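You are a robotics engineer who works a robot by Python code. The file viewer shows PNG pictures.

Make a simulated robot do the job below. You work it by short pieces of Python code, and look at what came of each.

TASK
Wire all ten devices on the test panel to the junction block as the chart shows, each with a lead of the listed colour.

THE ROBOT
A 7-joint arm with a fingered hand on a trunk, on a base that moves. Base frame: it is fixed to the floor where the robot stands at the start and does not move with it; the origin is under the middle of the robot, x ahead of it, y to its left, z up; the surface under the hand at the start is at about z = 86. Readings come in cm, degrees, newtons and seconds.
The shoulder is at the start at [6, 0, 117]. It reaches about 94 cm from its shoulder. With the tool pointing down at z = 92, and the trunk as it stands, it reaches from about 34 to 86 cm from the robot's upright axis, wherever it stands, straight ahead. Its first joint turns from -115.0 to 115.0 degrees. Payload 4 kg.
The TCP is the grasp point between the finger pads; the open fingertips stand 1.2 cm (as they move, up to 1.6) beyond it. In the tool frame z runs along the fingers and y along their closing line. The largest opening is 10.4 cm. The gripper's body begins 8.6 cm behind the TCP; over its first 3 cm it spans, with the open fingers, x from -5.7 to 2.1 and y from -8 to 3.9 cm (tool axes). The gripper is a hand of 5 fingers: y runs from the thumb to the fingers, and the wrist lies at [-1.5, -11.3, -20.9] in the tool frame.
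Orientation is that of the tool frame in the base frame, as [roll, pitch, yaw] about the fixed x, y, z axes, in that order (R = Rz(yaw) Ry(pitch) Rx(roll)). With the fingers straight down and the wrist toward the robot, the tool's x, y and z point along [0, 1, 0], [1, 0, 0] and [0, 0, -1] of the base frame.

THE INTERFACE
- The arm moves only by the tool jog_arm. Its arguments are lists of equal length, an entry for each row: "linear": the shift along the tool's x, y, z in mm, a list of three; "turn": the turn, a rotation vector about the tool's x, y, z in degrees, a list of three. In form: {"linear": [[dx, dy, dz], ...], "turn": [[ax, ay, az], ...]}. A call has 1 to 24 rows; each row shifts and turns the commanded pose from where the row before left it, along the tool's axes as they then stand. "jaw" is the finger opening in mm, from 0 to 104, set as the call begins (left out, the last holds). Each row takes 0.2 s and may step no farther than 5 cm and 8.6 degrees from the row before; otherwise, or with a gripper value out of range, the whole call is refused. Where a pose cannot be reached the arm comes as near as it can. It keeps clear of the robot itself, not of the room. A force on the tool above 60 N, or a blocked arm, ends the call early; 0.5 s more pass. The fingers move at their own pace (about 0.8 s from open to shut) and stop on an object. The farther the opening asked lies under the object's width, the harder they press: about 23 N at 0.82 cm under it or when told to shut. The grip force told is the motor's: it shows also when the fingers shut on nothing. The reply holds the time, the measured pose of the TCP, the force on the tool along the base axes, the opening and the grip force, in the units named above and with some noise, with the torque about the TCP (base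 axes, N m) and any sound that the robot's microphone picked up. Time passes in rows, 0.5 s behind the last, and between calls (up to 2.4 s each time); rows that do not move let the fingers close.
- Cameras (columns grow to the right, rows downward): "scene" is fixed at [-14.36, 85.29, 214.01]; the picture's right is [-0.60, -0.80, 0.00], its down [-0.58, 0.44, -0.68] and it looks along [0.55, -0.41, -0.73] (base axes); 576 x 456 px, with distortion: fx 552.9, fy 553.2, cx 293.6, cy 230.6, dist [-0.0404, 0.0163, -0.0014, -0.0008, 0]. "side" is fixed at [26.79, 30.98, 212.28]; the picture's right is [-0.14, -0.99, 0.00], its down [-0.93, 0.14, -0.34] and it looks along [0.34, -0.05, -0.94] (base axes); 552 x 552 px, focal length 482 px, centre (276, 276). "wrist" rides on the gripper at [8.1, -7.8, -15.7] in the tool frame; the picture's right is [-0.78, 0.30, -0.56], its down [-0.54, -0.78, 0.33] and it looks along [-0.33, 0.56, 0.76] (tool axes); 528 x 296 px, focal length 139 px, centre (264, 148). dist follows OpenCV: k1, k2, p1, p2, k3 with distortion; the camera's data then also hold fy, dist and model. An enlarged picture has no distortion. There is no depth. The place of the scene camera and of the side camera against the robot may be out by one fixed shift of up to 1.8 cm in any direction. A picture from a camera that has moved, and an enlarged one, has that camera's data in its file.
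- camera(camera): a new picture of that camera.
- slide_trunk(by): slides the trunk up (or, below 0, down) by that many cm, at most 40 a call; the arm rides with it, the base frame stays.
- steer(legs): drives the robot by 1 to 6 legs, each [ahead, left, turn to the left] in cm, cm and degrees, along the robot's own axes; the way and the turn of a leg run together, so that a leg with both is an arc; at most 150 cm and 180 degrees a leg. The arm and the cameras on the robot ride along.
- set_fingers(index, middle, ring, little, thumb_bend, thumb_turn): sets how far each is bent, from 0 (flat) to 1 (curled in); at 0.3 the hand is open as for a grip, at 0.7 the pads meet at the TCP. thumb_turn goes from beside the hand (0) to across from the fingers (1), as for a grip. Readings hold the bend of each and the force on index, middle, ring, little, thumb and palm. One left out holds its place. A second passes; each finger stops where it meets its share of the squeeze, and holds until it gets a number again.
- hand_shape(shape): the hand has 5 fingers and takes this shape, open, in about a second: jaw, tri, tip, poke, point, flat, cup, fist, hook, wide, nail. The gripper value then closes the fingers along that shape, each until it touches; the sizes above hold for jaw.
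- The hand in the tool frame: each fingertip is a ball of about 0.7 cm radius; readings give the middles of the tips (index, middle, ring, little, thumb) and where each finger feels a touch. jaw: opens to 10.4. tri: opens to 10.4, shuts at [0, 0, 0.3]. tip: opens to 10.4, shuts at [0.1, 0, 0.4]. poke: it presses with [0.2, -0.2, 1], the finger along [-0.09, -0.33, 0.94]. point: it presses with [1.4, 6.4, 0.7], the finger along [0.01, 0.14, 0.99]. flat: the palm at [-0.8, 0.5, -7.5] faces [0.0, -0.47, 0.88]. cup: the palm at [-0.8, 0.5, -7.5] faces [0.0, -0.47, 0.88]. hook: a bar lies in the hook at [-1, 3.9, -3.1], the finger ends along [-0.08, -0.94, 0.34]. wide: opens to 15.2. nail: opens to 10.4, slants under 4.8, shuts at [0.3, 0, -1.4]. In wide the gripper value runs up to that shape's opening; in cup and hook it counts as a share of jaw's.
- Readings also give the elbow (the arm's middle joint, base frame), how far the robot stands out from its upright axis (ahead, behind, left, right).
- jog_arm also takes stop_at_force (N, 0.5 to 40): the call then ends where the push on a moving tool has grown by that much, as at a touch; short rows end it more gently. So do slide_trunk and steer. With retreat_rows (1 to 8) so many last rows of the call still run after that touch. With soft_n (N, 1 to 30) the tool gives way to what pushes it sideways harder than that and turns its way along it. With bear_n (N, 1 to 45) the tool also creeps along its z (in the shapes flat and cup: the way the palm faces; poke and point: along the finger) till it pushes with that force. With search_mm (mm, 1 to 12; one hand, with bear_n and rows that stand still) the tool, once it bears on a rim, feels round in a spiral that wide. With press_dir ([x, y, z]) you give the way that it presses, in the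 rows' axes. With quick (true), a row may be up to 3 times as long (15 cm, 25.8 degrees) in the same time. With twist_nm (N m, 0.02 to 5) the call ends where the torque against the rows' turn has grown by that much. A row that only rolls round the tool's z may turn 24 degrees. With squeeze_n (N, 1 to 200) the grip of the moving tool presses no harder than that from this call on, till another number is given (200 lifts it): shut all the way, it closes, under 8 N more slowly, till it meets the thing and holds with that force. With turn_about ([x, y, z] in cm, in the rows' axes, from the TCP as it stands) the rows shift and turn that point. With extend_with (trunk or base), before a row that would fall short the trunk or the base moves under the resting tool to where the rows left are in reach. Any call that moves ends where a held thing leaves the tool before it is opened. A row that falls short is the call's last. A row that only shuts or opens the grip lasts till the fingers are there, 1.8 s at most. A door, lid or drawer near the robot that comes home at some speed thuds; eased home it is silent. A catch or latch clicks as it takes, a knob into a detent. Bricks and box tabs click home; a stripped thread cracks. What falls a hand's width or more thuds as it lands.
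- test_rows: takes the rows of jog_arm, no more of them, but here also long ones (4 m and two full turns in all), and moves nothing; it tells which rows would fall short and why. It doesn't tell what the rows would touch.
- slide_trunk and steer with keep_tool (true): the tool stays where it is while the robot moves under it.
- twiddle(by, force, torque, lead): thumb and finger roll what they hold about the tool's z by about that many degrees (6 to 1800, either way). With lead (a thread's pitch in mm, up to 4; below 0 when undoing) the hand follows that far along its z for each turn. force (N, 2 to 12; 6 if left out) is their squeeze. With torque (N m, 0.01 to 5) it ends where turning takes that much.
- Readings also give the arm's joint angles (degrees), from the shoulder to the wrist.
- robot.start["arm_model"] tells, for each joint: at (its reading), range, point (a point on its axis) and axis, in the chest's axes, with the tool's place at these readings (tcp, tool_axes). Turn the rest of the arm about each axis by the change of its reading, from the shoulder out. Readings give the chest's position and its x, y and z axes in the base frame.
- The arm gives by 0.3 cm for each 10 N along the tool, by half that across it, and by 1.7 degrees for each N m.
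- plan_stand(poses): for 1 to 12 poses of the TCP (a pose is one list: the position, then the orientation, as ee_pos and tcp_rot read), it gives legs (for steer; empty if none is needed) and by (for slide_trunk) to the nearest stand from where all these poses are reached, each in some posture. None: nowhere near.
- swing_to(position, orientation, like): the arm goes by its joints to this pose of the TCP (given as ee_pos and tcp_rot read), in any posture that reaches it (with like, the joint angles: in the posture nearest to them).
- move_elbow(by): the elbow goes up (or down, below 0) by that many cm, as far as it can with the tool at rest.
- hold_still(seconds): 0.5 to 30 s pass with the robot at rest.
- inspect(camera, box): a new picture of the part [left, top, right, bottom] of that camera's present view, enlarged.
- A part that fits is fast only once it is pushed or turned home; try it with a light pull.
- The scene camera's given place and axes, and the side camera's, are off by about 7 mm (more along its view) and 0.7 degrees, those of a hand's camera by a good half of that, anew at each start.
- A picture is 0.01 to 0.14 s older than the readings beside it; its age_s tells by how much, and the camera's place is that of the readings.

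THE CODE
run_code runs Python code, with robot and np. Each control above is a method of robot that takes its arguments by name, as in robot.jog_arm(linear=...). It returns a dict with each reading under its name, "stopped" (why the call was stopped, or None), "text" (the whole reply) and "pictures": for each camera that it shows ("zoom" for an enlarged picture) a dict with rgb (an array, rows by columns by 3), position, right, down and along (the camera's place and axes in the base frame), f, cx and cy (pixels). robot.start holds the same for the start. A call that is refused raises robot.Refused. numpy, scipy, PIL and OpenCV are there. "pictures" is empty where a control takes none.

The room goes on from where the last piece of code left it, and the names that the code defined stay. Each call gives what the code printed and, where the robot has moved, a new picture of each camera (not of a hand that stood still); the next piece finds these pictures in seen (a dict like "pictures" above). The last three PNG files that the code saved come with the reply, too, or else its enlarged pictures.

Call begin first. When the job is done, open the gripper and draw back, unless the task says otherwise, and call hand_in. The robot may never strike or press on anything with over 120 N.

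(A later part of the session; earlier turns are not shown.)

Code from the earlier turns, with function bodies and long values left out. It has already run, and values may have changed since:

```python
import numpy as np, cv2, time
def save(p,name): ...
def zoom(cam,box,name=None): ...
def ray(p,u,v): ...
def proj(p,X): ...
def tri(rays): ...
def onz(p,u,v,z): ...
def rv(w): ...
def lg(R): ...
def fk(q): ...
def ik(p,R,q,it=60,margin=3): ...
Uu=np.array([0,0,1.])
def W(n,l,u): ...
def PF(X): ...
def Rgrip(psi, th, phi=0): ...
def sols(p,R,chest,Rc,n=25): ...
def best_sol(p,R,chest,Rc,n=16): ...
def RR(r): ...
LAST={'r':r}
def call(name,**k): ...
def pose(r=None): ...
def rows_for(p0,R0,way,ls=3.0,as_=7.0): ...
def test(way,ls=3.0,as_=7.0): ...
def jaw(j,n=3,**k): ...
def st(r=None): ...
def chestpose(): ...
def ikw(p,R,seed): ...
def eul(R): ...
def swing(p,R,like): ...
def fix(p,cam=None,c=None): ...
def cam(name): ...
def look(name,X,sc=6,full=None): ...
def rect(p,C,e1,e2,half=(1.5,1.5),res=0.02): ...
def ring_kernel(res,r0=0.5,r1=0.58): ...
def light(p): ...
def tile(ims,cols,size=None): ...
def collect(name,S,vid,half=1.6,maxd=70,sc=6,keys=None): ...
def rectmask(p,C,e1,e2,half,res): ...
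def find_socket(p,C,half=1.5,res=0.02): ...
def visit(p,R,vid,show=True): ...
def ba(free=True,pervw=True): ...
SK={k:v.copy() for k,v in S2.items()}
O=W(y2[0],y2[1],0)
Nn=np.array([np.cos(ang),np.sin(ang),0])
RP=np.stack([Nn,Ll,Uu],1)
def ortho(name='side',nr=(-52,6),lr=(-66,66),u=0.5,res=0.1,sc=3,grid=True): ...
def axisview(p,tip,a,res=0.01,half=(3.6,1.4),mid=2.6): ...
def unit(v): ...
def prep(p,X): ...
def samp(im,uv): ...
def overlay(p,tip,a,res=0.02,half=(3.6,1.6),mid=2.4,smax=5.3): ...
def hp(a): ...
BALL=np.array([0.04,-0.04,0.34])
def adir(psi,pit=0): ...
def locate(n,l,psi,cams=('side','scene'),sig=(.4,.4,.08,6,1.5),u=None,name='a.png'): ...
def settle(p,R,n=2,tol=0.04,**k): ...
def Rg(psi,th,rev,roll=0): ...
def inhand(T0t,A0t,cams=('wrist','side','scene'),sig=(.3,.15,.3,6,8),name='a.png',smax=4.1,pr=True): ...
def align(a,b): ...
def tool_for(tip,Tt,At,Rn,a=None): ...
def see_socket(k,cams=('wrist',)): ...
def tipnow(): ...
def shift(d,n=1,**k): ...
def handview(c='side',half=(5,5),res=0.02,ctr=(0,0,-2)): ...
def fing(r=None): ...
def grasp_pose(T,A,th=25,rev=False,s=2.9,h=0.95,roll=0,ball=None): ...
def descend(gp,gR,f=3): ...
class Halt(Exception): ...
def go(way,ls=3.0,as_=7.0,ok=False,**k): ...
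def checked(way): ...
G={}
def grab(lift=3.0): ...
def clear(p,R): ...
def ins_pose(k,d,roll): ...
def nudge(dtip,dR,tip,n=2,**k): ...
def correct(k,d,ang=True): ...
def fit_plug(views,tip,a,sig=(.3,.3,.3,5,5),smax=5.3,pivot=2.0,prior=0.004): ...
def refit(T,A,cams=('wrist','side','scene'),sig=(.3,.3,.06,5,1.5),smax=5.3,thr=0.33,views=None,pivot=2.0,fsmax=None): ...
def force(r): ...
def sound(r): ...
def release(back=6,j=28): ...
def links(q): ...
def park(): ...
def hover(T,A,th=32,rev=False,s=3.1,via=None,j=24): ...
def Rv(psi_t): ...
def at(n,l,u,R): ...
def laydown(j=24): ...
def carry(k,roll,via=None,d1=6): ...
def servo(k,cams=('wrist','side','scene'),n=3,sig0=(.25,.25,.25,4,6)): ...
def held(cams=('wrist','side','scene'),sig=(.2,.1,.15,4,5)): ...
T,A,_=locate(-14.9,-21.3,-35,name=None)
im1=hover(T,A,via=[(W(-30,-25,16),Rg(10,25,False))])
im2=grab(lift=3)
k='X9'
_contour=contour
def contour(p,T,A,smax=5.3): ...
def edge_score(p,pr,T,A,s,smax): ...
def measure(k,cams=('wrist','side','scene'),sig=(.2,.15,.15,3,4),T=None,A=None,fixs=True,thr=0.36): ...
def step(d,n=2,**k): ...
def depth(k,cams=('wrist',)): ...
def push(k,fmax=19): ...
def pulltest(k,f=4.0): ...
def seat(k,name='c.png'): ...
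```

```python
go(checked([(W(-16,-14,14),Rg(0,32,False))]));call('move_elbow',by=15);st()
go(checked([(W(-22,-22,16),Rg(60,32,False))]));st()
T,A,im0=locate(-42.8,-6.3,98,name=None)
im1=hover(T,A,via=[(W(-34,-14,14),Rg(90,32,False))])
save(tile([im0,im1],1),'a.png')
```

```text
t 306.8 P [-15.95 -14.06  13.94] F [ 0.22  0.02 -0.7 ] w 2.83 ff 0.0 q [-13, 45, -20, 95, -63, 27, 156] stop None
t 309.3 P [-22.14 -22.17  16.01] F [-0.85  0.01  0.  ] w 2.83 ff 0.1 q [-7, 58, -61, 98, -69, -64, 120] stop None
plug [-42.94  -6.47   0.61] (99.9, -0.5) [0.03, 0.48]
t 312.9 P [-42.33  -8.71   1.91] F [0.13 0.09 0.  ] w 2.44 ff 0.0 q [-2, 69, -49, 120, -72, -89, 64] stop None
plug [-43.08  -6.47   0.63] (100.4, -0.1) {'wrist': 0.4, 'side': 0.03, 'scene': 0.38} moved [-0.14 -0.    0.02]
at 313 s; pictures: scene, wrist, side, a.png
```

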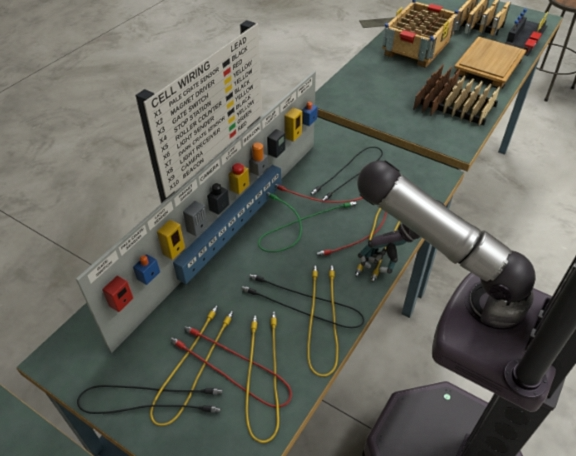

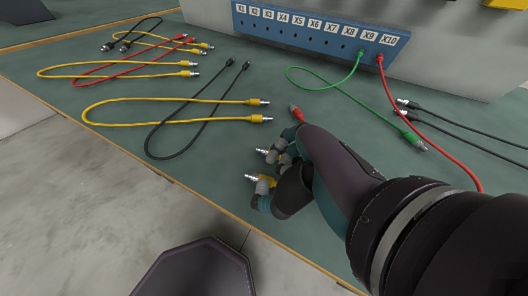

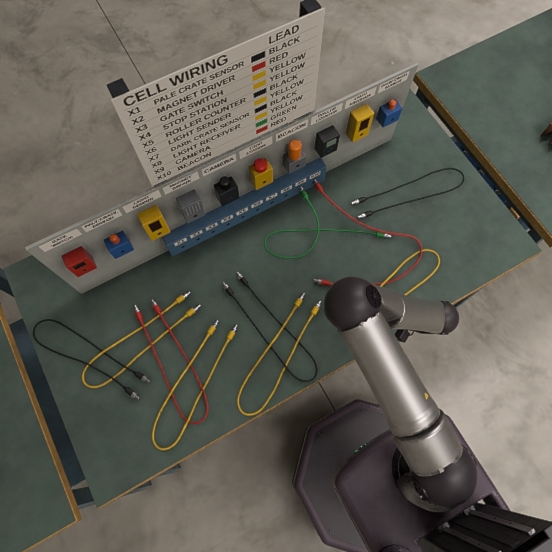

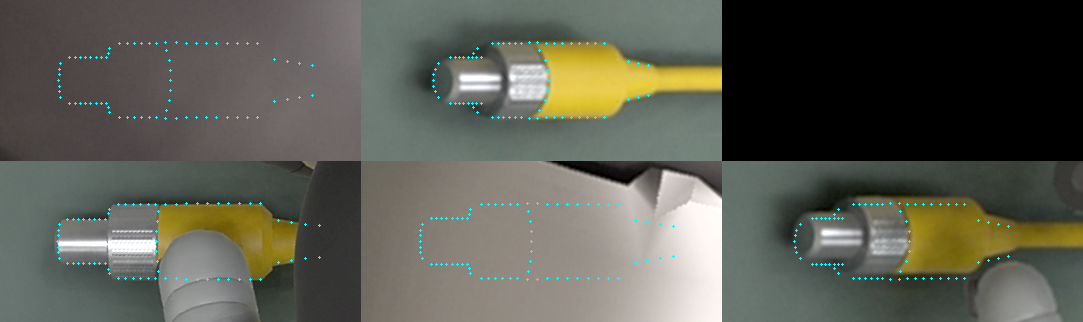

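```python
im2=grab(lift=3);st()
k='X8';carry(k,-40,via=[at(-36,-13,9,Rg(75,32,False)),at(-22,-14,9,Rg(30,32,False))])
save(tile([im2,servo(k,n=2)],1),'b.png')
```

```text
down -0.07 [0.4, 0.0, 0.1, 0.0, 0.5, 0.0] [[-0.35, 2.31, -0.84], None, None, None, [-0.19, -2.22, -0.74]]
  t 318.7 ff 10.3 [11.4, 0.0, 0.1, 0.0, 11.8, 0.1] tips [0.36, 1.03, -1.26] [0.26, -1.45, -1.44] touch [0.35, 0.61, -1.39] [0.34, -0.9, -1.47] 
  t 320.3 ff 10.4 [11.5, 0.0, 0.0, 0.1, 11.5, 0.0] tips [0.36, 1.03, -1.26] [0.26, -1.45, -1.44] touch [0.37, 0.64, -1.39] [0.26, -0.94, -1.49] 
held [-43.41  -6.53   4.17] (106.1, 6.1) {'wrist': 0.44, 'side': 0.02, 'scene': 0.39} tool [ 3.07 -0.32 -0.16] [ 0.89 -0.1   0.44] pinch [ 0.3  -0.   -1.51]
t 320.3 P [-42.65  -8.96   2.41] F [ 0.21 -0.29  0.6 ] w 0.82 ff 10.4 q [-2, 68, -49, 120, -74, -89, 63] stop None
clear at seat (2.3, 0.6)
t 327.3 P [ -4.05 -12.39   4.46] F [-0.26 -0.12  0.01] w 0.75 ff 10.5 q [-28, 102, -69, 37, -12, 62, 135] stop None
  t 327.3 ff 10.5 [11.5, 0.0, 0.1, 0.0, 11.4, 0.0] tips [0.3, 1.03, -1.24] [0.24, -1.27, -1.52] touch [0.29, 0.67, -1.41] [0.19, -0.82, -1.43] 
elbow [-45.47  14.78  23.44]
meas X8 [-1.24  0.28 -0.13] (0.8, -0.3) {'wrist': 0.51, 'side': 0.63, 'scene': 0.54} {'side': 0.0, 'scene': 0.01} tool [ 3.16 -0.53 -0.15] [ 0.89 -0.11  0.43]
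meas X8 [-0.78  0.09 -0.05] (0.6, 0.6) {'wrist': 0.5, 'side': 0.6, 'scene': 0.51} {'wrist': 0.11, 'side': 0.0, 'scene': 0.02} tool [ 3.22 -0.58 -0.08] [ 0.9  -0.11  0.42]
meas X8 [-0.67 -0.01  0.13] (1.5, 1.2) {'wrist': 0.53, 'side': 0.6, 'scene': 0.49} {'wrist': 0.05, 'side': 0.0, 'scene': 0.01} tool [ 3.16 -0.51 -0.15] [ 0.91 -0.12  0.4 ]
at 330 s; pictures: scene, wrist, side, b.png
```

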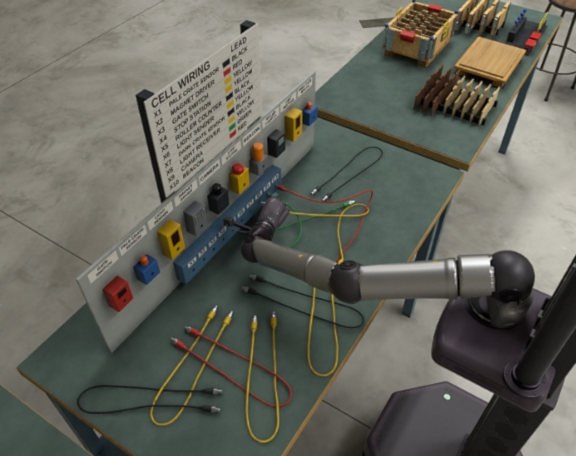

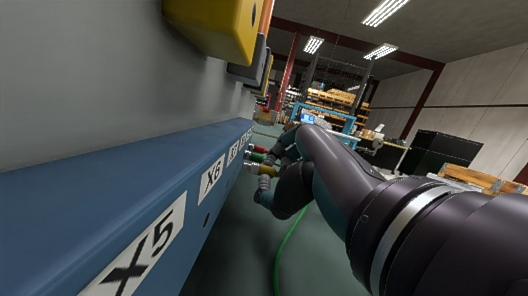

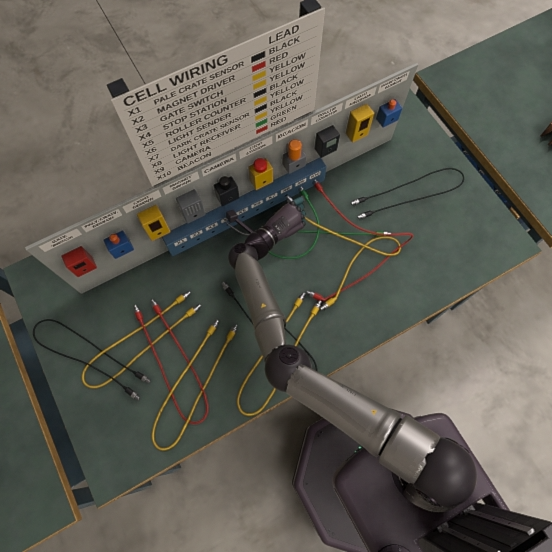

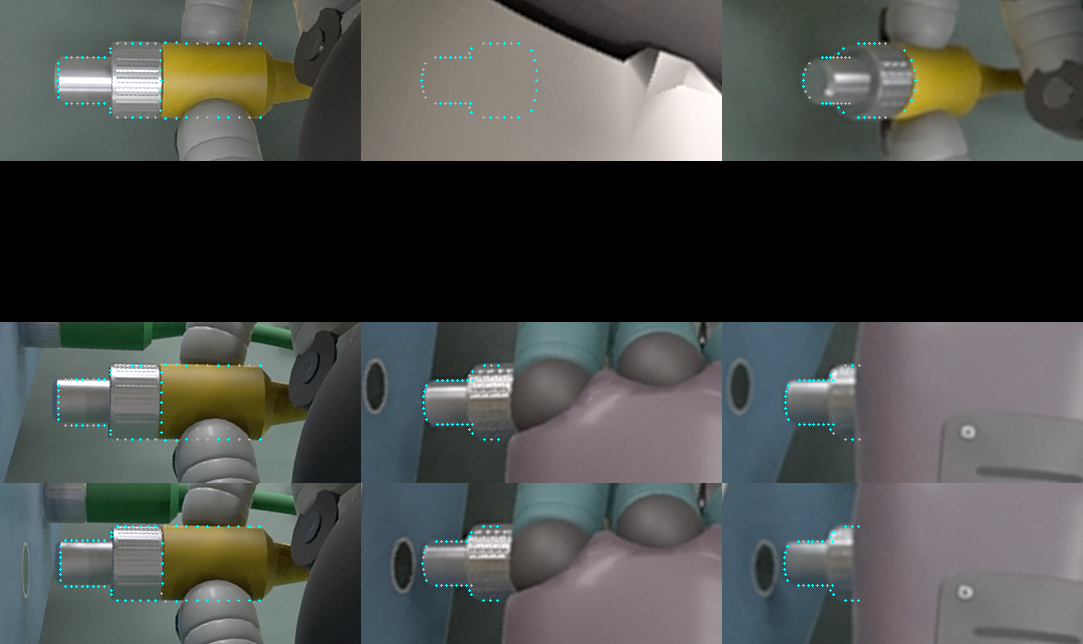

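```python
def push(k,fmax=19):
    e=(G['Tw']-SK[k])@RP;log=[];ims=[]
    r=step([-e[0]-0.15,-0.7*e[1],-0.7*e[2]]);d=-0.15;log.append((d,force(r)))
    for i in range(14):
        s=0.25 if i<6 else 0.18
        F=log[-1][1];c=np.clip(F[1:]*0.02,-0.06,0.06)*(np.abs(F[1:])>1)
        kw={}
        if i in(3,4,5) and r['finger_force']<16: kw=dict(jaw=0,squeeze_n=200)
        r=step([s,c[0],c[1]],**kw);d+=s;F=force(r);log.append((d,F))
        if kw: fing()
        if r['stopped'] or min(r['finger forces'][0],r['finger forces'][4])<4: print('TROUBLE',r['stopped']);break
        if i==1: ims.append(depth(k))
        if d<0.7 and F[0]<-(4.5+8*max(d,0)): print('BLOCKED');break
        if F[0]<-fmax or d>2.2: break
    print('push',' '.join('%.2f:%.1f'%(a,-b[0]) for a,b in log),'lat',log[-1][1][1:]);fing()
    ims.append(depth(k));G['d']=d;G['F']=log[-1][1]
    return ims,(log[-1][1][0]<-fmax+3 and d>1.3)
print(clear(*ins_pose(k,-1.8,-40)))
ims,ok=push(k);print(ok);save(tile(ims,3),'c.png')
```

```text
(2.4, 0.3)
push -0.15:0.5 0.10:0.3 0.35:2.4 0.60:4.5 0.85:7.5 1.10:11.3 1.35:15.4 1.53:13.8 1.71:16.8 1.89:19.1 lat [0.73 1.17]
  t 337.7 ff 22.8 [24.0, 0.1, 0.0, 0.0, 24.8, 0.0] tips [0.42, 0.95, -1.37] [-0.05, -1.19, -1.7] touch [0.42, 0.76, -1.41] [0.01, -0.72, -1.62] 
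True
at 338 s; pictures: scene, wrist, side, c.png
```

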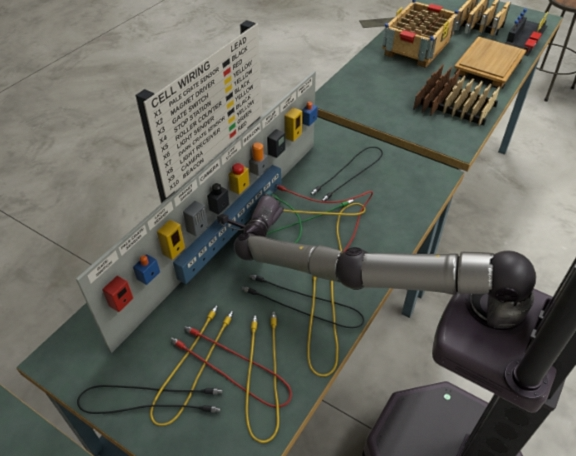

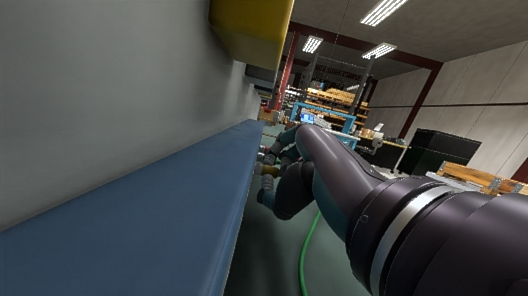

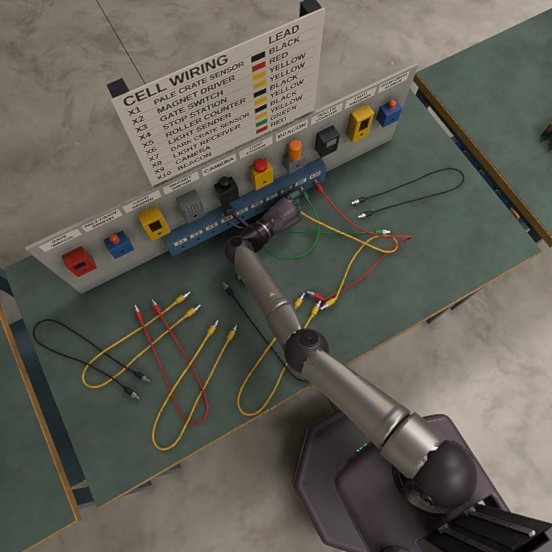

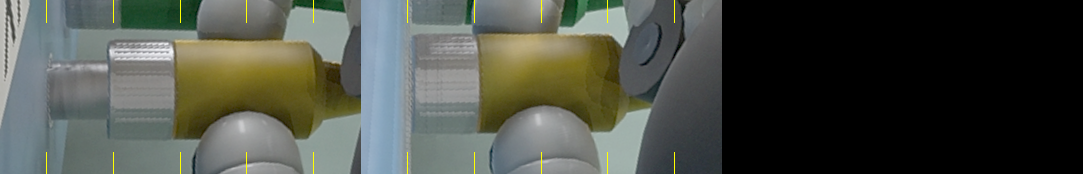

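```python
im,ok=pulltest(k);print(ok)
if ok:
    release();st()
    go(checked([(W(-16,-12,16),Rg(0,32,False))]));call('move_elbow',by=15);st()
    park();save(ortho(nr=(-50,4),lr=(-66,20),res=0.075),'m1.png')
```

```text
pull -0.50:-7.1 -0.50:6.1
True
t 345.9 P [ -7.72 -10.13   9.58] F [-0.18  0.93 -0.1 ] w 2.8 ff 0.2 q [-38, 96, -69, 55, -12, 56, 134] stop None
t 349.6 P [-15.93 -12.11  16.08] F [-0.8  -0.12  0.  ] w 2.8 ff 0.0 q [-9, 41, -12, 95, -66, 34, 156] stop None
t 354.7 P [-57.97 -42.25  25.78] F [-0.25 -0.65  0.  ] w 2.8 ff 0.1 q [24, 9, -48, 120, 24, 16, 3] stop None
at 355 s; pictures: scene, wrist, side, m1.png
```

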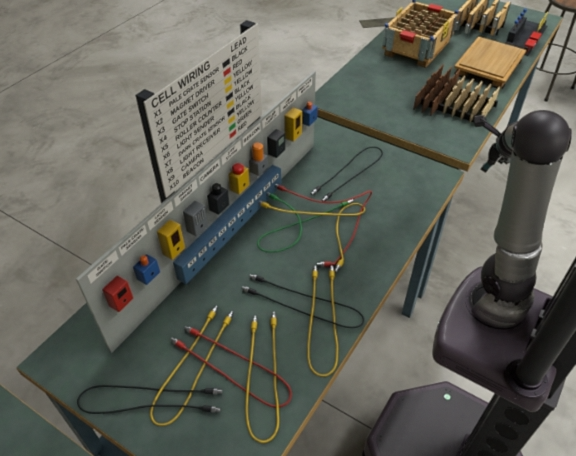

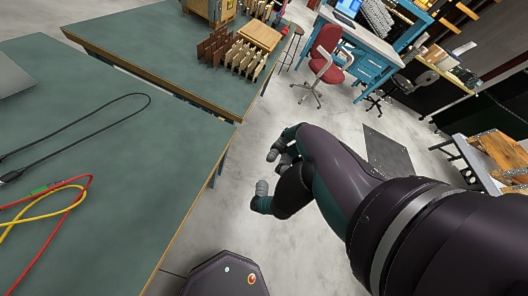

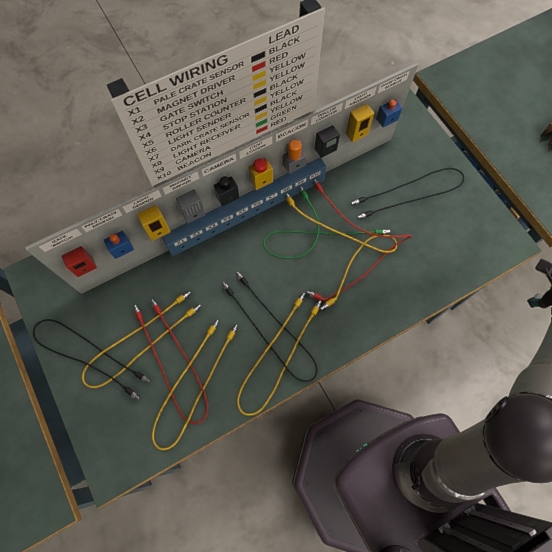

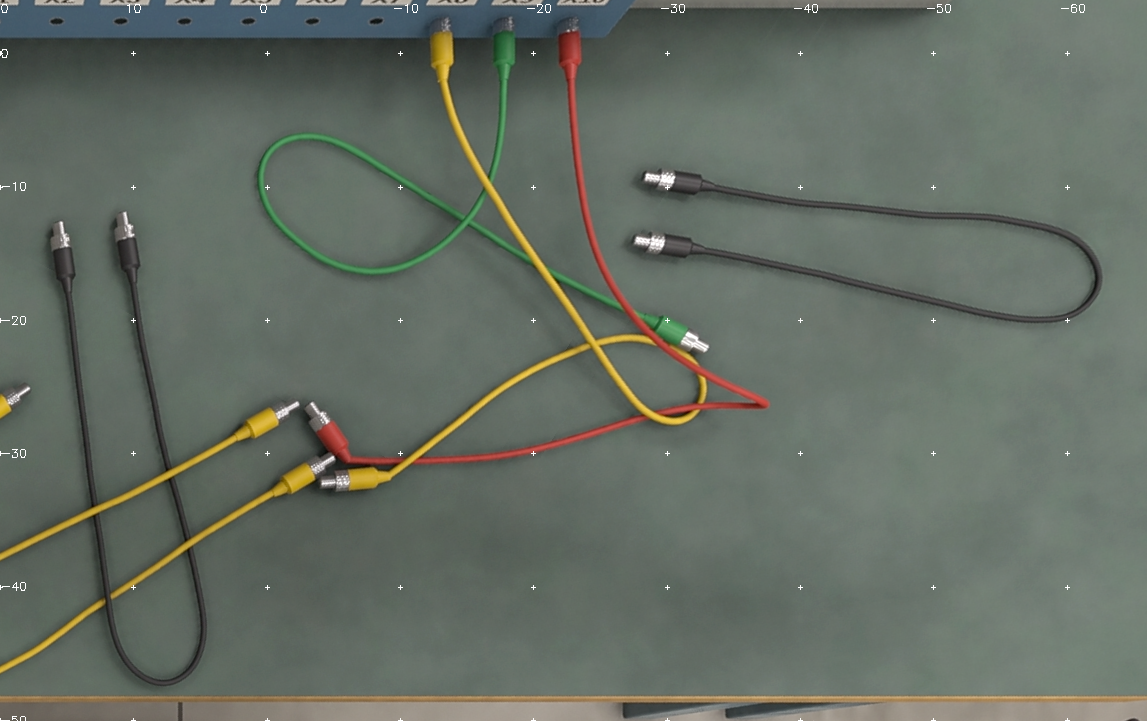

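```python
def br(p): return np.clip(255*(p['rgb']/255.)**0.75*1.1,0,255).astype(np.uint8)
save(tile([br(look('side',W(-24,-29,1),6)),br(look('scene',W(-24,-29,1),6))],2),'a.png')
save(tile([br(look('side',W(-29,-7,1),6)),br(look('scene',W(-29,-7,1),6))],2),'b.png')
```

```text
at 355 s; pictures: a.png, b.png
```

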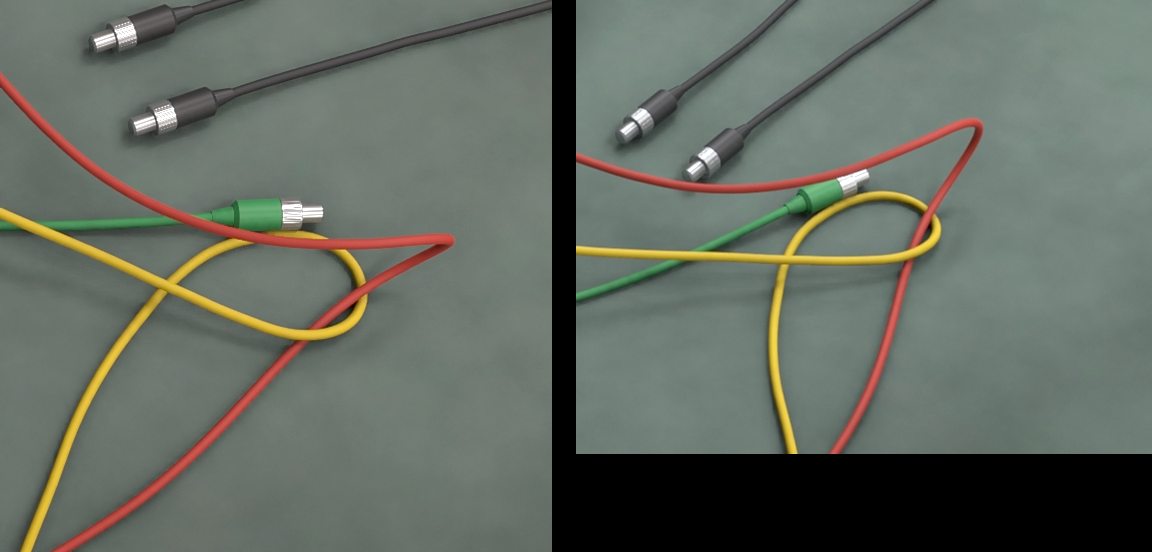

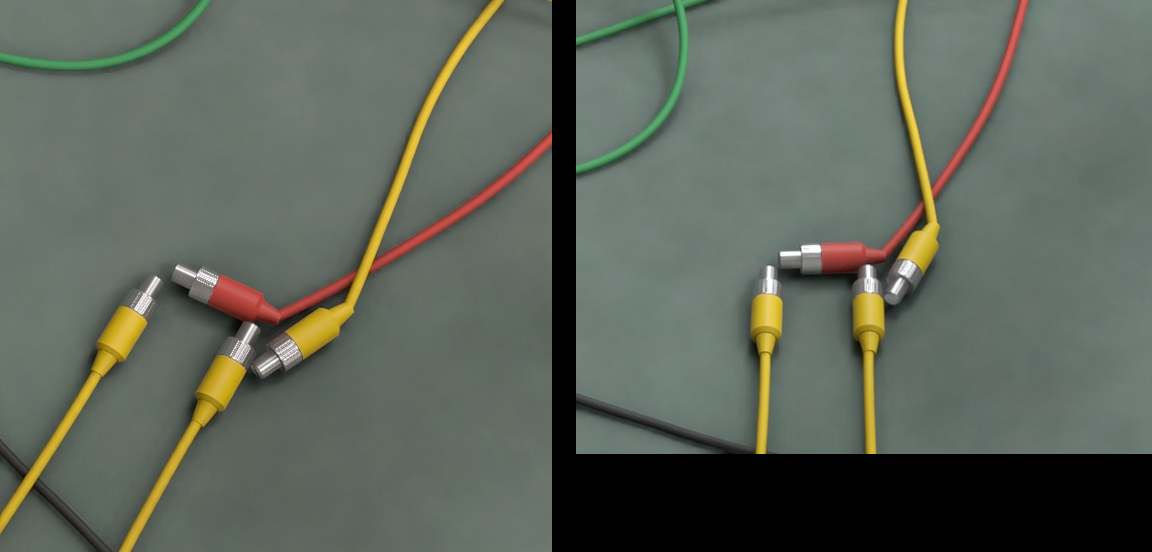

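```python
def cmask(im,col):
    x=im.astype(float);r,g,b=x[...,0],x[...,1],x[...,2]
    if col=='red': return (r>1.7*g)&(r>50)
    if col=='yellow': return (r>1.9*b)&(g>1.6*b)&(r>70)&(r<1.6*g)
    if col=='green': return (g>1.55*r)&(g>1.25*b)&(g>40)
    if col=='black': return (x.max(2)<52)&(np.abs(g-r)<5)
def carve(col,nr,lr,ur=(0,14),res=0.2,sc=4,views=None):
    C=W(np.mean(nr),np.mean(lr),3);vs=views or [look(c,C,sc) for c in('side','scene')]
    g=np.stack(np.meshgrid(np.arange(*nr,res),np.arange(*lr,res),np.arange(*ur,res),indexing='ij'),-1).reshape(-1,3)
    X=O+g@RP.T;ok=np.ones(len(g),bool)
    for v in vs:
        m=cv2.erode(cmask(v['rgb'],col).astype(np.uint8),np.ones((3,3),np.uint8))>0
        uv=np.floor(proj(v,X)).astype(int);h,w=m.shape
        ins=(uv[:,0]>=0)&(uv[:,0]<w)&(uv[:,1]>=0)&(uv[:,1]<h)
        ok&=ins&m[uv[:,1].clip(0,h-1),uv[:,0].clip(0,w-1)]
    return g[ok]
g=carve('red',(-34,-18),(-42,-20))
for l in np.arange(-38,-21,1.0):
    s=g[np.abs(g[:,1]-l)<0.25]
    if len(s)==0: continue
    from scipy.cluster.hierarchy import fclusterdata
    c=fclusterdata(s,0.6,'distance') if len(s)>1 else np.array([1])
    print(l,[ (s[c==i].mean(0)[[0,2]].round(1).tolist(),int((c==i).sum())) for i in set(c)])
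```

```text
-37.0 [([-26.2, 0.8], 20)]
-36.0 [([-26.8, 2.4], 28)]
-35.0 [([-26.2, 0.2], 3), ([-27.1, 3.2], 59)]
-34.0 [([-26.6, 1.5], 42), ([-27.4, 4.0], 1), ([-27.6, 6.3], 25), ([-27.6, 4.8], 1)]
-33.0 [([-27.3, 6.9], 29), ([-26.6, 1.1], 40)]
-32.0 [([-26.7, 1.1], 49), ([-27.2, 3.2], 1), ([-26.8, 7.0], 28), ([-28.3, 8.3], 6)]
-31.0 [([-26.8, 1.3], 61), ([-28.5, 9.3], 8), ([-26.3, 7.0], 27)]
-30.0 [([-28.8, 10.1], 5), ([-25.6, 6.8], 27), ([-27.1, 1.6], 63), ([-27.6, 4.0], 1)]
-29.0 [([-29.0, 11.0], 8), ([-25.0, 6.7], 35), ([-27.4, 2.7], 48)]
-28.0 [([-29.2, 11.8], 13), ([-24.4, 6.6], 21), ([-27.4, 0.4], 25), ([-28.0, 4.5], 11), ([-27.6, 3.2], 1)]
-27.0 [([-29.5, 12.6], 12), ([-23.4, 6.2], 27), ([-27.7, 1.0], 46), ([-28.1, 3.7], 10)]
-26.0 [([-29.8, 13.5], 12), ([-22.2, 6.0], 29), ([-28.1, 1.5], 71), ([-28.6, 5.4], 33)]
-25.0 [([-20.7, 5.5], 32), ([-29.0, 6.5], 34), ([-28.4, 2.0], 90), ([-29.8, 13.8], 1)]
-24.0 [([-19.0, 5.2], 32), ([-28.8, 2.5], 114), ([-29.4, 7.5], 33)]
-23.0 [([-29.1, 3.0], 133), ([-29.8, 8.7], 30), ([-30.2, 10.4], 1)]
-22.0 [([-29.5, 3.5], 146), ([-30.3, 9.8], 36)]
at 355 s; pictures: 873_zoom.png, 875_zoom.png
```

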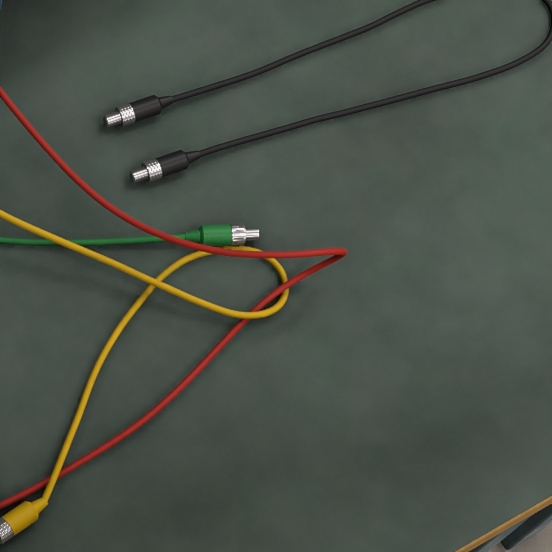

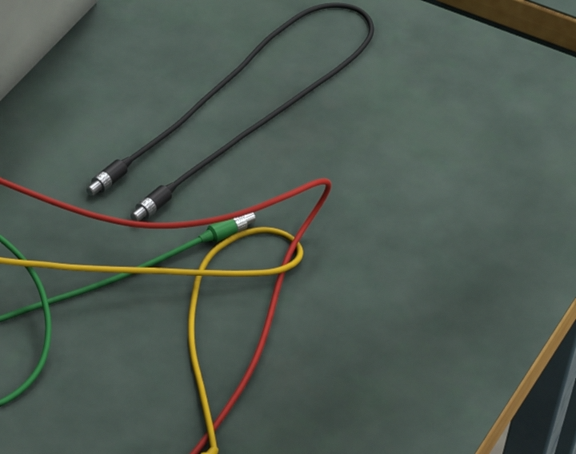

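```python
call('hand_shape',shape='tip');jaw(28)
Rr=Rgrip(60,0)
def att(n,l,u,R): return (W(n,l,u)-R@BALL,R)
way=[att(-38,-35,18,Rr),att(-26.8,-32,12,Rr),att(-26.8,-32,5.6,Rr)]
print(test(way+[att(-34,-56,7,Rgrip(70,0))]))
go(way[:2]);go(way[2:],ls=1,stop_at_force=4);st()
im1=br(look('wrist',W(-26.8,-32,6.5),4))
jaw(0,5,squeeze_n=10);fing()
im2=br(look('wrist',W(-26.8,-32,6.5),4))
r=go(att(-28.5,-39,7,Rgrip(65,0)),ls=0.7,stop_at_force=4,ok=True);st();fing()
save(tile([im1,im2],2),'a.png')
save(tile([br(look(c,W(-26,-27,2),3)) for c in('side','scene')],2),'b.png')
```

```text
every row is in reach
fingertips at the last pose, as now bent (base frame): [[78.5, -34.2, 92.9], [76.1, -35.0, 98.0], [75.8, -36.7, 98.8], [75.7, -37.8, 99.4], [74.2, -34.2, 93.0]]
t 364.7 P [-26.75 -32.07   6.01] F [-1.08 -0.87  0.6 ] w 2.77 ff 0.0 q [38, 47, 4, 96, 43, 0, -50] stop None
  t 367.2 ff 9.2 [0.1, 0.1, 0.0, 0.1, 0.0, 0.0] tips [0.19, 0.2, 0.45] [0.01, -0.64, 0.31] touch None None 
t 369.4 P [-27.44 -34.96   6.53] F [ 1.55  0.69 -1.4 ] w 0.0 ff 9.9 q [43, 48, 7, 92, 40, 5, -52] stop stopped in row 7: the force on the tool changed by as much as was asked; the commanded pose now lies on the row's line, as far along as the tool got
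  t 369.4 ff 9.9 [0.0, 0.0, 0.0, 0.0, 0.0, 0.1] tips [0.27, 0.27, 0.34] [0.01, -0.64, 0.31] touch None None stopped in row 7: the force on the tool changed by as much as was asked; the commanded pose now lies on the row's line, as far along as the tool got
at 369 s; pictures: scene, wrist, side, a.png, b.png
```

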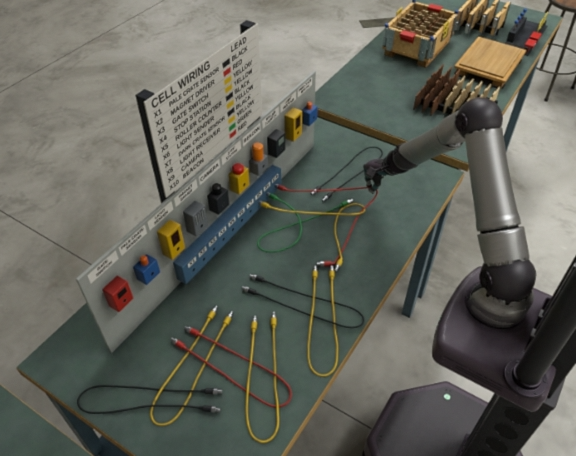

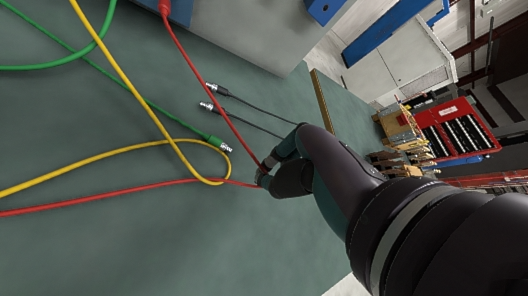

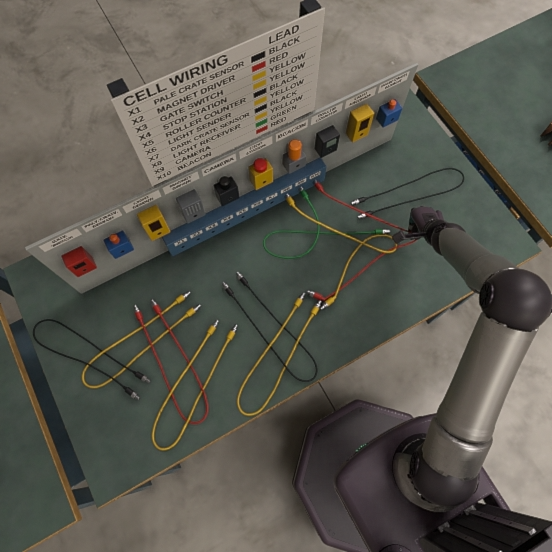

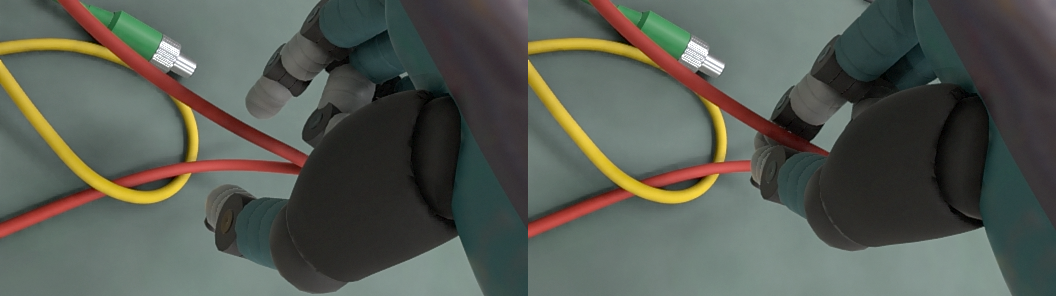

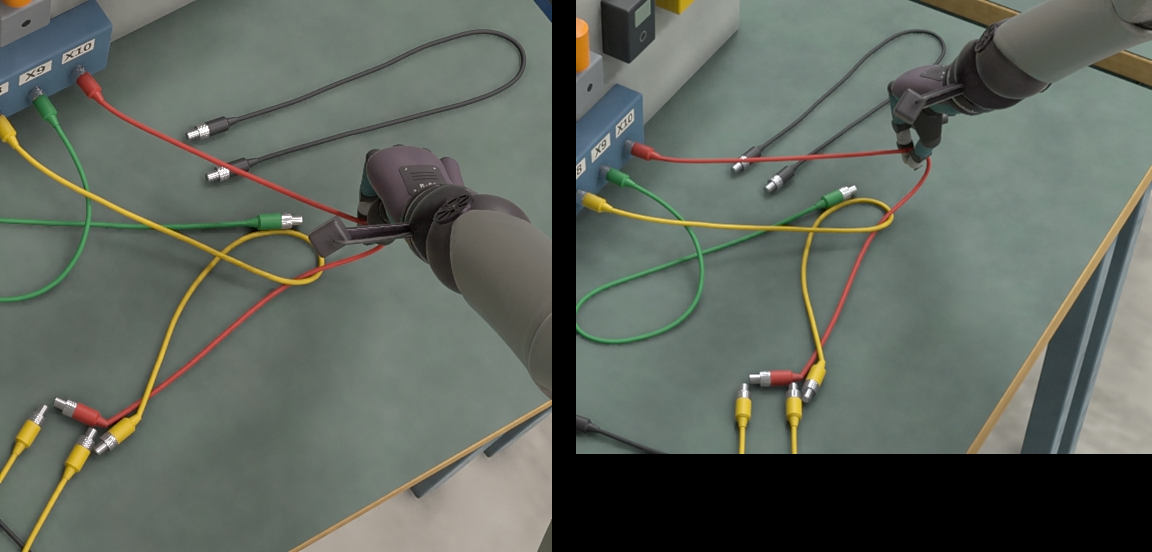

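```python
p,R=pose()
a=br(look('wrist',p,6));b=br(look('scene',p,6))
save(tile([a,b],2),'a.png')
shift([1.0,1.0,0],2);st()
save(tile([depth('X10',('side','scene')),depth('X9',('side','scene'))],1),'b.png')
```

```text
t 370.4 P [-26.72 -33.78   6.4 ] F [-0.31  0.87  0.7 ] w 0.0 ff 9.8 q [41, 48, 6, 92, 40, 4, -51] stop None
at 370 s; pictures: scene, wrist, side, a.png, b.png
```

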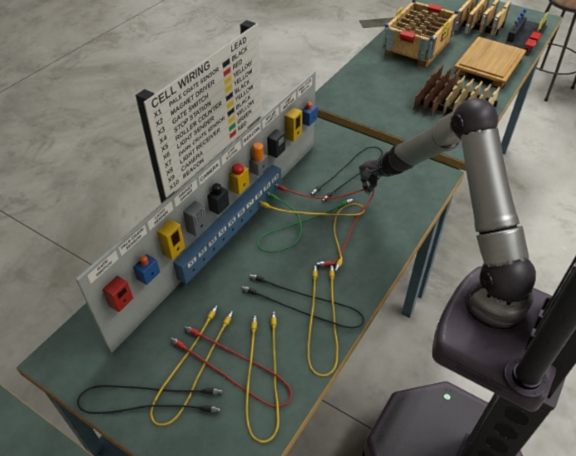

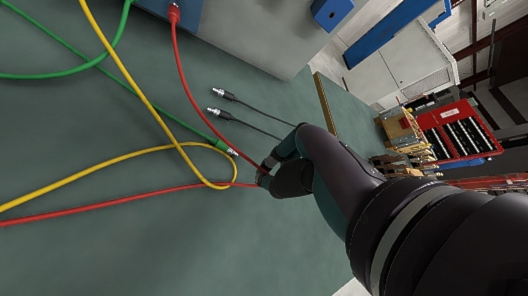

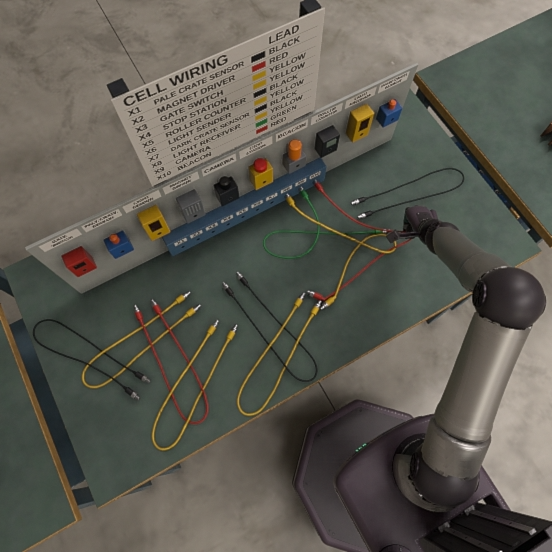

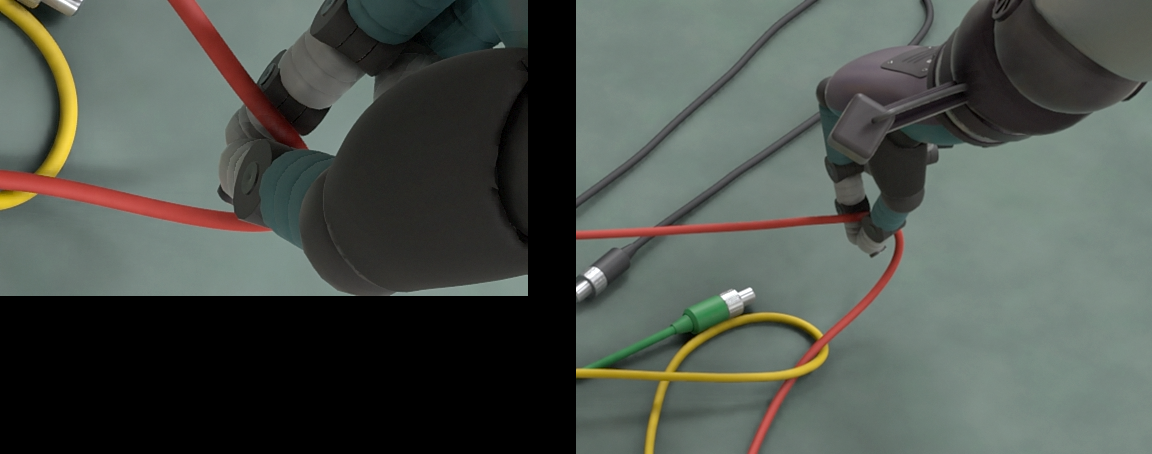

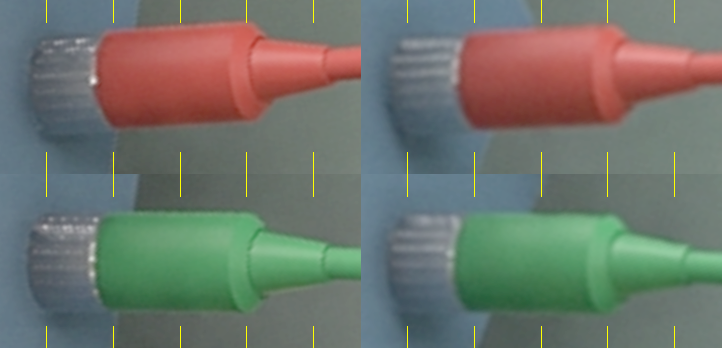

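```python
r=go([att(-22,-38,6,Rgrip(65,0)),att(-19.5,-41,4,Rgrip(75,0))],ls=0.7,stop_at_force=3.5,ok=True);st()
jaw(40,4,squeeze_n=200);p,R=pose()
r=go((p+9*Uu,R),ls=0.8,stop_at_force=3.5,ok=True);st()
save(tile([br(look(c,W(-22,-30,2),3)) for c in('side','scene')],2),'b.png')
```

```text
t 376.1 P [-19.36 -41.16   4.57] F [0.03 0.63 0.3 ] w 0.0 ff 9.5 q [42, 64, 3, 63, 35, 23, -55] stop None
t 382.2 P [-19.25 -41.14  13.52] F [-0.47  0.18 -0.5 ] w 4.15 ff 0.0 q [40, 55, -1, 64, 32, 31, -49] stop None
at 382 s; pictures: scene, wrist, side, b.png
```

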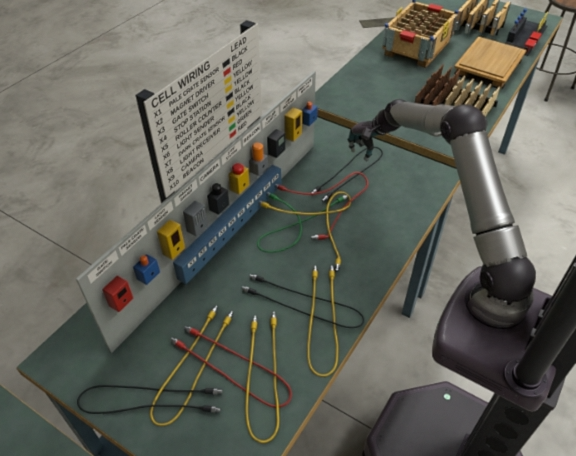

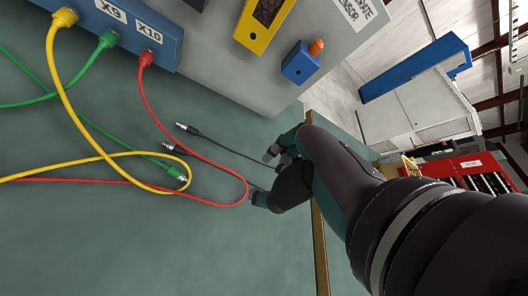

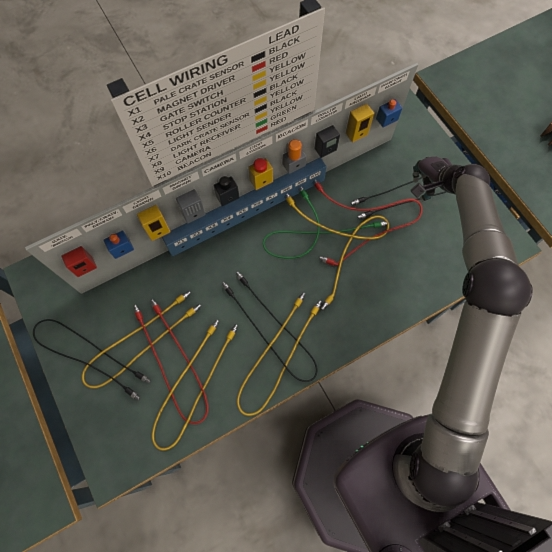

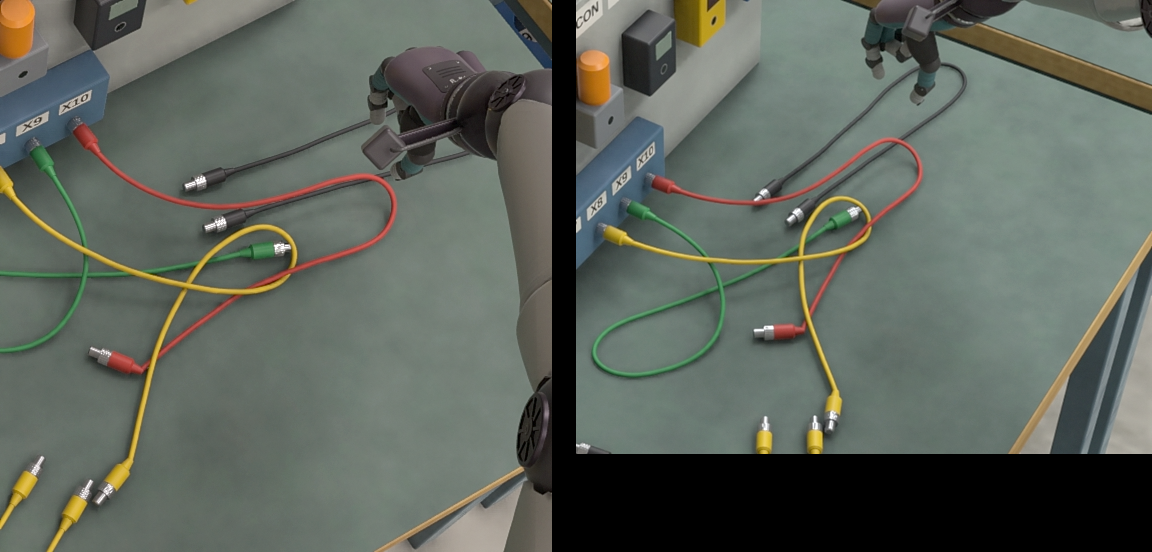

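```python
def strands(col,nr,lr,ls,axis=1,ur=(0,12),sc=5):
    C=W(np.mean(nr),np.mean(lr),2);vs=[look(c,C,sc) for c in('side','scene')]
    g=carve(col,nr,lr,ur,views=vs,res=0.15)
    for l in ls:
        s=g[np.abs(g[:,axis]-l)<0.16]
        if len(s)==0: continue
        c=fclusterdata(s,0.5,'distance') if len(s)>1 else np.array([1])
        print(col,l,[(s[c==i].mean(0).round(1).tolist(),round(float(s[c==i][:,2].std()),1),int((c==i).sum())) for i in set(c)])
    return vs
vs=strands('red',(-27,-17),(-42,-24),np.arange(-40,-26,1.5))
vs=strands('yellow',(-27,-15),(-36,-22),np.arange(-31,-24,1.5))
save(br(look('wrist',W(-22,-32,2),3)),'a.png')
```

```text
red -40.0 [([-23.4, -40.0, 1.8], 1.2, 84), ([-17.2, -40.0, 4.0], 0.3, 13)]
red -38.5 [([-17.1, -38.5, 4.4], 0.1, 4), ([-24.2, -38.5, 4.9], 0.4, 31), ([-22.9, -38.5, 0.6], 0.4, 42)]
red -37.0 [([-24.8, -37.0, 6.8], 0.3, 22), ([-22.6, -37.0, 0.7], 0.5, 42), ([-17.1, -37.1, 5.0], 0.0, 1)]
red -35.5 [([-25.3, -35.5, 8.7], 0.2, 17), ([-22.3, -35.5, 0.8], 0.5, 43)]
red -34.0 [([-25.7, -34.0, 10.6], 0.2, 12), ([-22.0, -34.0, 1.0], 0.6, 45)]
red -32.5 [([-21.8, -32.5, 1.1], 0.6, 48)]
red -31.0 [([-21.6, -31.0, 0.9], 0.6, 60)]
red -29.5 [([-21.6, -29.5, 1.0], 0.7, 63)]
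red -28.0 [([-21.6, -28.0, 1.4], 0.5, 34)]
red -26.5 [([-21.3, -26.5, 0.3], 0.2, 10)]
yellow -31.0 [([-22.0, -31.0, 0.5], 0.4, 28), ([-15.6, -31.0, 0.3], 0.0, 2), ([-16.7, -31.0, 2.4], 0.7, 67)]
yellow -29.5 [([-16.3, -29.5, 2.1], 1.0, 94), ([-22.3, -29.5, 1.2], 0.8, 58)]
yellow -28.0 [([-16.5, -28.0, 2.1], 1.3, 124), ([-21.9, -28.0, 0.8], 0.5, 37), ([-23.4, -27.9, 5.6], 0.0, 1)]
yellow -26.5 [([-23.9, -26.5, 7.3], 0.3, 15), ([-21.3, -26.5, 1.1], 0.4, 47), ([-16.8, -26.5, 2.3], 1.4, 154)]
yellow -25.0 [([-24.4, -25.0, 9.3], 0.2, 15), ([-20.6, -25.0, 1.4], 0.4, 51), ([-17.3, -25.0, 2.9], 1.6, 166)]
at 383 s; pictures: a.png
```

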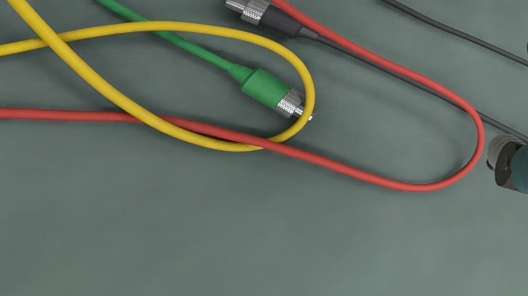

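```python
def strands(col,nr,lr,ls,axis=1,ur=(0,12),cams=(('side',5),('scene',5),('wrist',3))):
    C=W(np.mean(nr),np.mean(lr),2);vs=[look(c,C,s) for c,s in cams]
    g=carve(col,nr,lr,ur,views=vs,res=0.12)
    for l in ls:
        s=g[np.abs(g[:,axis]-l)<0.13]
        if len(s)==0: continue
        c=fclusterdata(s,0.5,'distance') if len(s)>1 else np.array([1])
        print(col,l,[(s[c==i].mean(0).round(1).tolist(),int((c==i).sum())) for i in set(c)])
    return vs
vs=strands('red',(-27,-14),(-42,-24),np.arange(-40,-26,1.5),ur=(0,7))
vs=strands('yellow',(-27,-14),(-42,-24),np.arange(-32,-26,1.),ur=(0,7))
save(np.zeros((8,8,3),np.uint8),'a.png')
```

```text
red -40.0 [([-23.0, -40.0, 0.5], 42), ([-16.9, -40.0, 3.4], 50)]
red -38.5 [([-22.8, -38.5, 0.5], 33), ([-16.6, -38.5, 3.5], 59)]
red -37.0 [([-22.5, -37.0, 0.6], 39), ([-16.4, -37.0, 3.6], 58)]
red -35.5 [([-22.3, -35.5, 0.8], 34), ([-16.1, -35.5, 3.6], 56)]
red -34.0 [([-22.0, -34.0, 0.9], 37), ([-15.7, -34.0, 3.6], 50)]
red -32.5 [([-21.8, -32.5, 0.9], 46), ([-15.3, -32.5, 3.5], 46)]
red -31.0 [([-21.6, -31.0, 0.9], 58), ([-14.8, -31.0, 3.6], 45)]
red -29.5 [([-14.2, -29.5, 3.8], 31), ([-21.4, -29.5, 0.7], 52)]
red -28.0 [([-21.3, -28.0, 0.9], 24)]
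yellow -32.0 [([-17.2, -32.0, 2.4], 39)]
yellow -31.0 [([-22.1, -31.0, 0.6], 39), ([-16.8, -31.0, 2.6], 54)]
yellow -30.0 [([-22.1, -30.0, 0.6], 64), ([-16.4, -30.0, 2.3], 140)]
yellow -29.0 [([-22.0, -29.0, 0.6], 31), ([-16.3, -29.0, 2.0], 156)]
yellow -28.0 [([-21.8, -28.0, 0.7], 32), ([-16.5, -28.0, 2.1], 178)]
yellow -27.0 [([-21.5, -27.0, 0.9], 49), ([-16.7, -27.0, 2.3], 322)]
at 383 s; pictures: a.png
```

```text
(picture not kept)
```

```python
call('hand_shape',shape='nail');jaw(18)
Rr=Rgrip(80,0)
way=[at(-22.3,-35.6,8,Rr),at(-22.3,-35.6,2.0,Rr)]
go(checked(way),ls=1.5,stop_at_force=5)
r=go(at(-22.3,-35.6,0.3,Rr),ls=0.2,stop_at_force=3,ok=True);st()
im1=br(look('wrist',W(-22.3,-35,1),5))
jaw(0,5,squeeze_n=10);fing()
shift([0,0,1.5],3);fing()
im2=br(look('wrist',W(-22.3,-35,2),5))
r=go([at(-24,-43,3.5,Rr),at(-26,-51,5,Rr)],ls=0.8,stop_at_force=3.5,ok=True);st();fing()
save(tile([im1,im2],2),'a.png')
save(tile([br(look(c,W(-22,-34,2),3)) for c in('side','scene')],2),'b.png')
```

```text
t 395.2 P [-22.31 -35.78  -0.67] F [-0.41  0.05  2.9 ] w 1.8 ff 0.0 q [49, 65, 16, 76, 36, 12, -70] stop stopped in row 8: the force on the tool changed by as much as was asked; the commanded pose now lies on the row's line, as far along as the tool got
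  t 396.9 ff 9.7 [0.7, 0.1, 0.1, 0.1, 0.0, 0.1] tips [0.47, 0.47, -1.41] [0.3, -1.09, -1.61] touch [0.71, 0.73, -0.72] None 
  t 398.1 ff 10.3 [0.1, 0.0, 0.0, 0.0, 0.1, 0.0] tips [0.47, 0.47, -1.41] [0.32, -0.92, -1.52] touch None None 
t 405.2 P [-26.02 -51.17   3.69] F [-0.27  1.82 -0.6 ] w 0.02 ff 10.2 q [56, 70, 9, 51, 30, 35, -67] stop None
  t 405.2 ff 10.2 [0.0, 0.0, 0.0, 0.1, 0.0, 0.0] tips [0.47, 0.47, -1.41] [0.32, -0.92, -1.52] touch None None
at 405 s; pictures: scene, wrist, side, a.png, b.png
```

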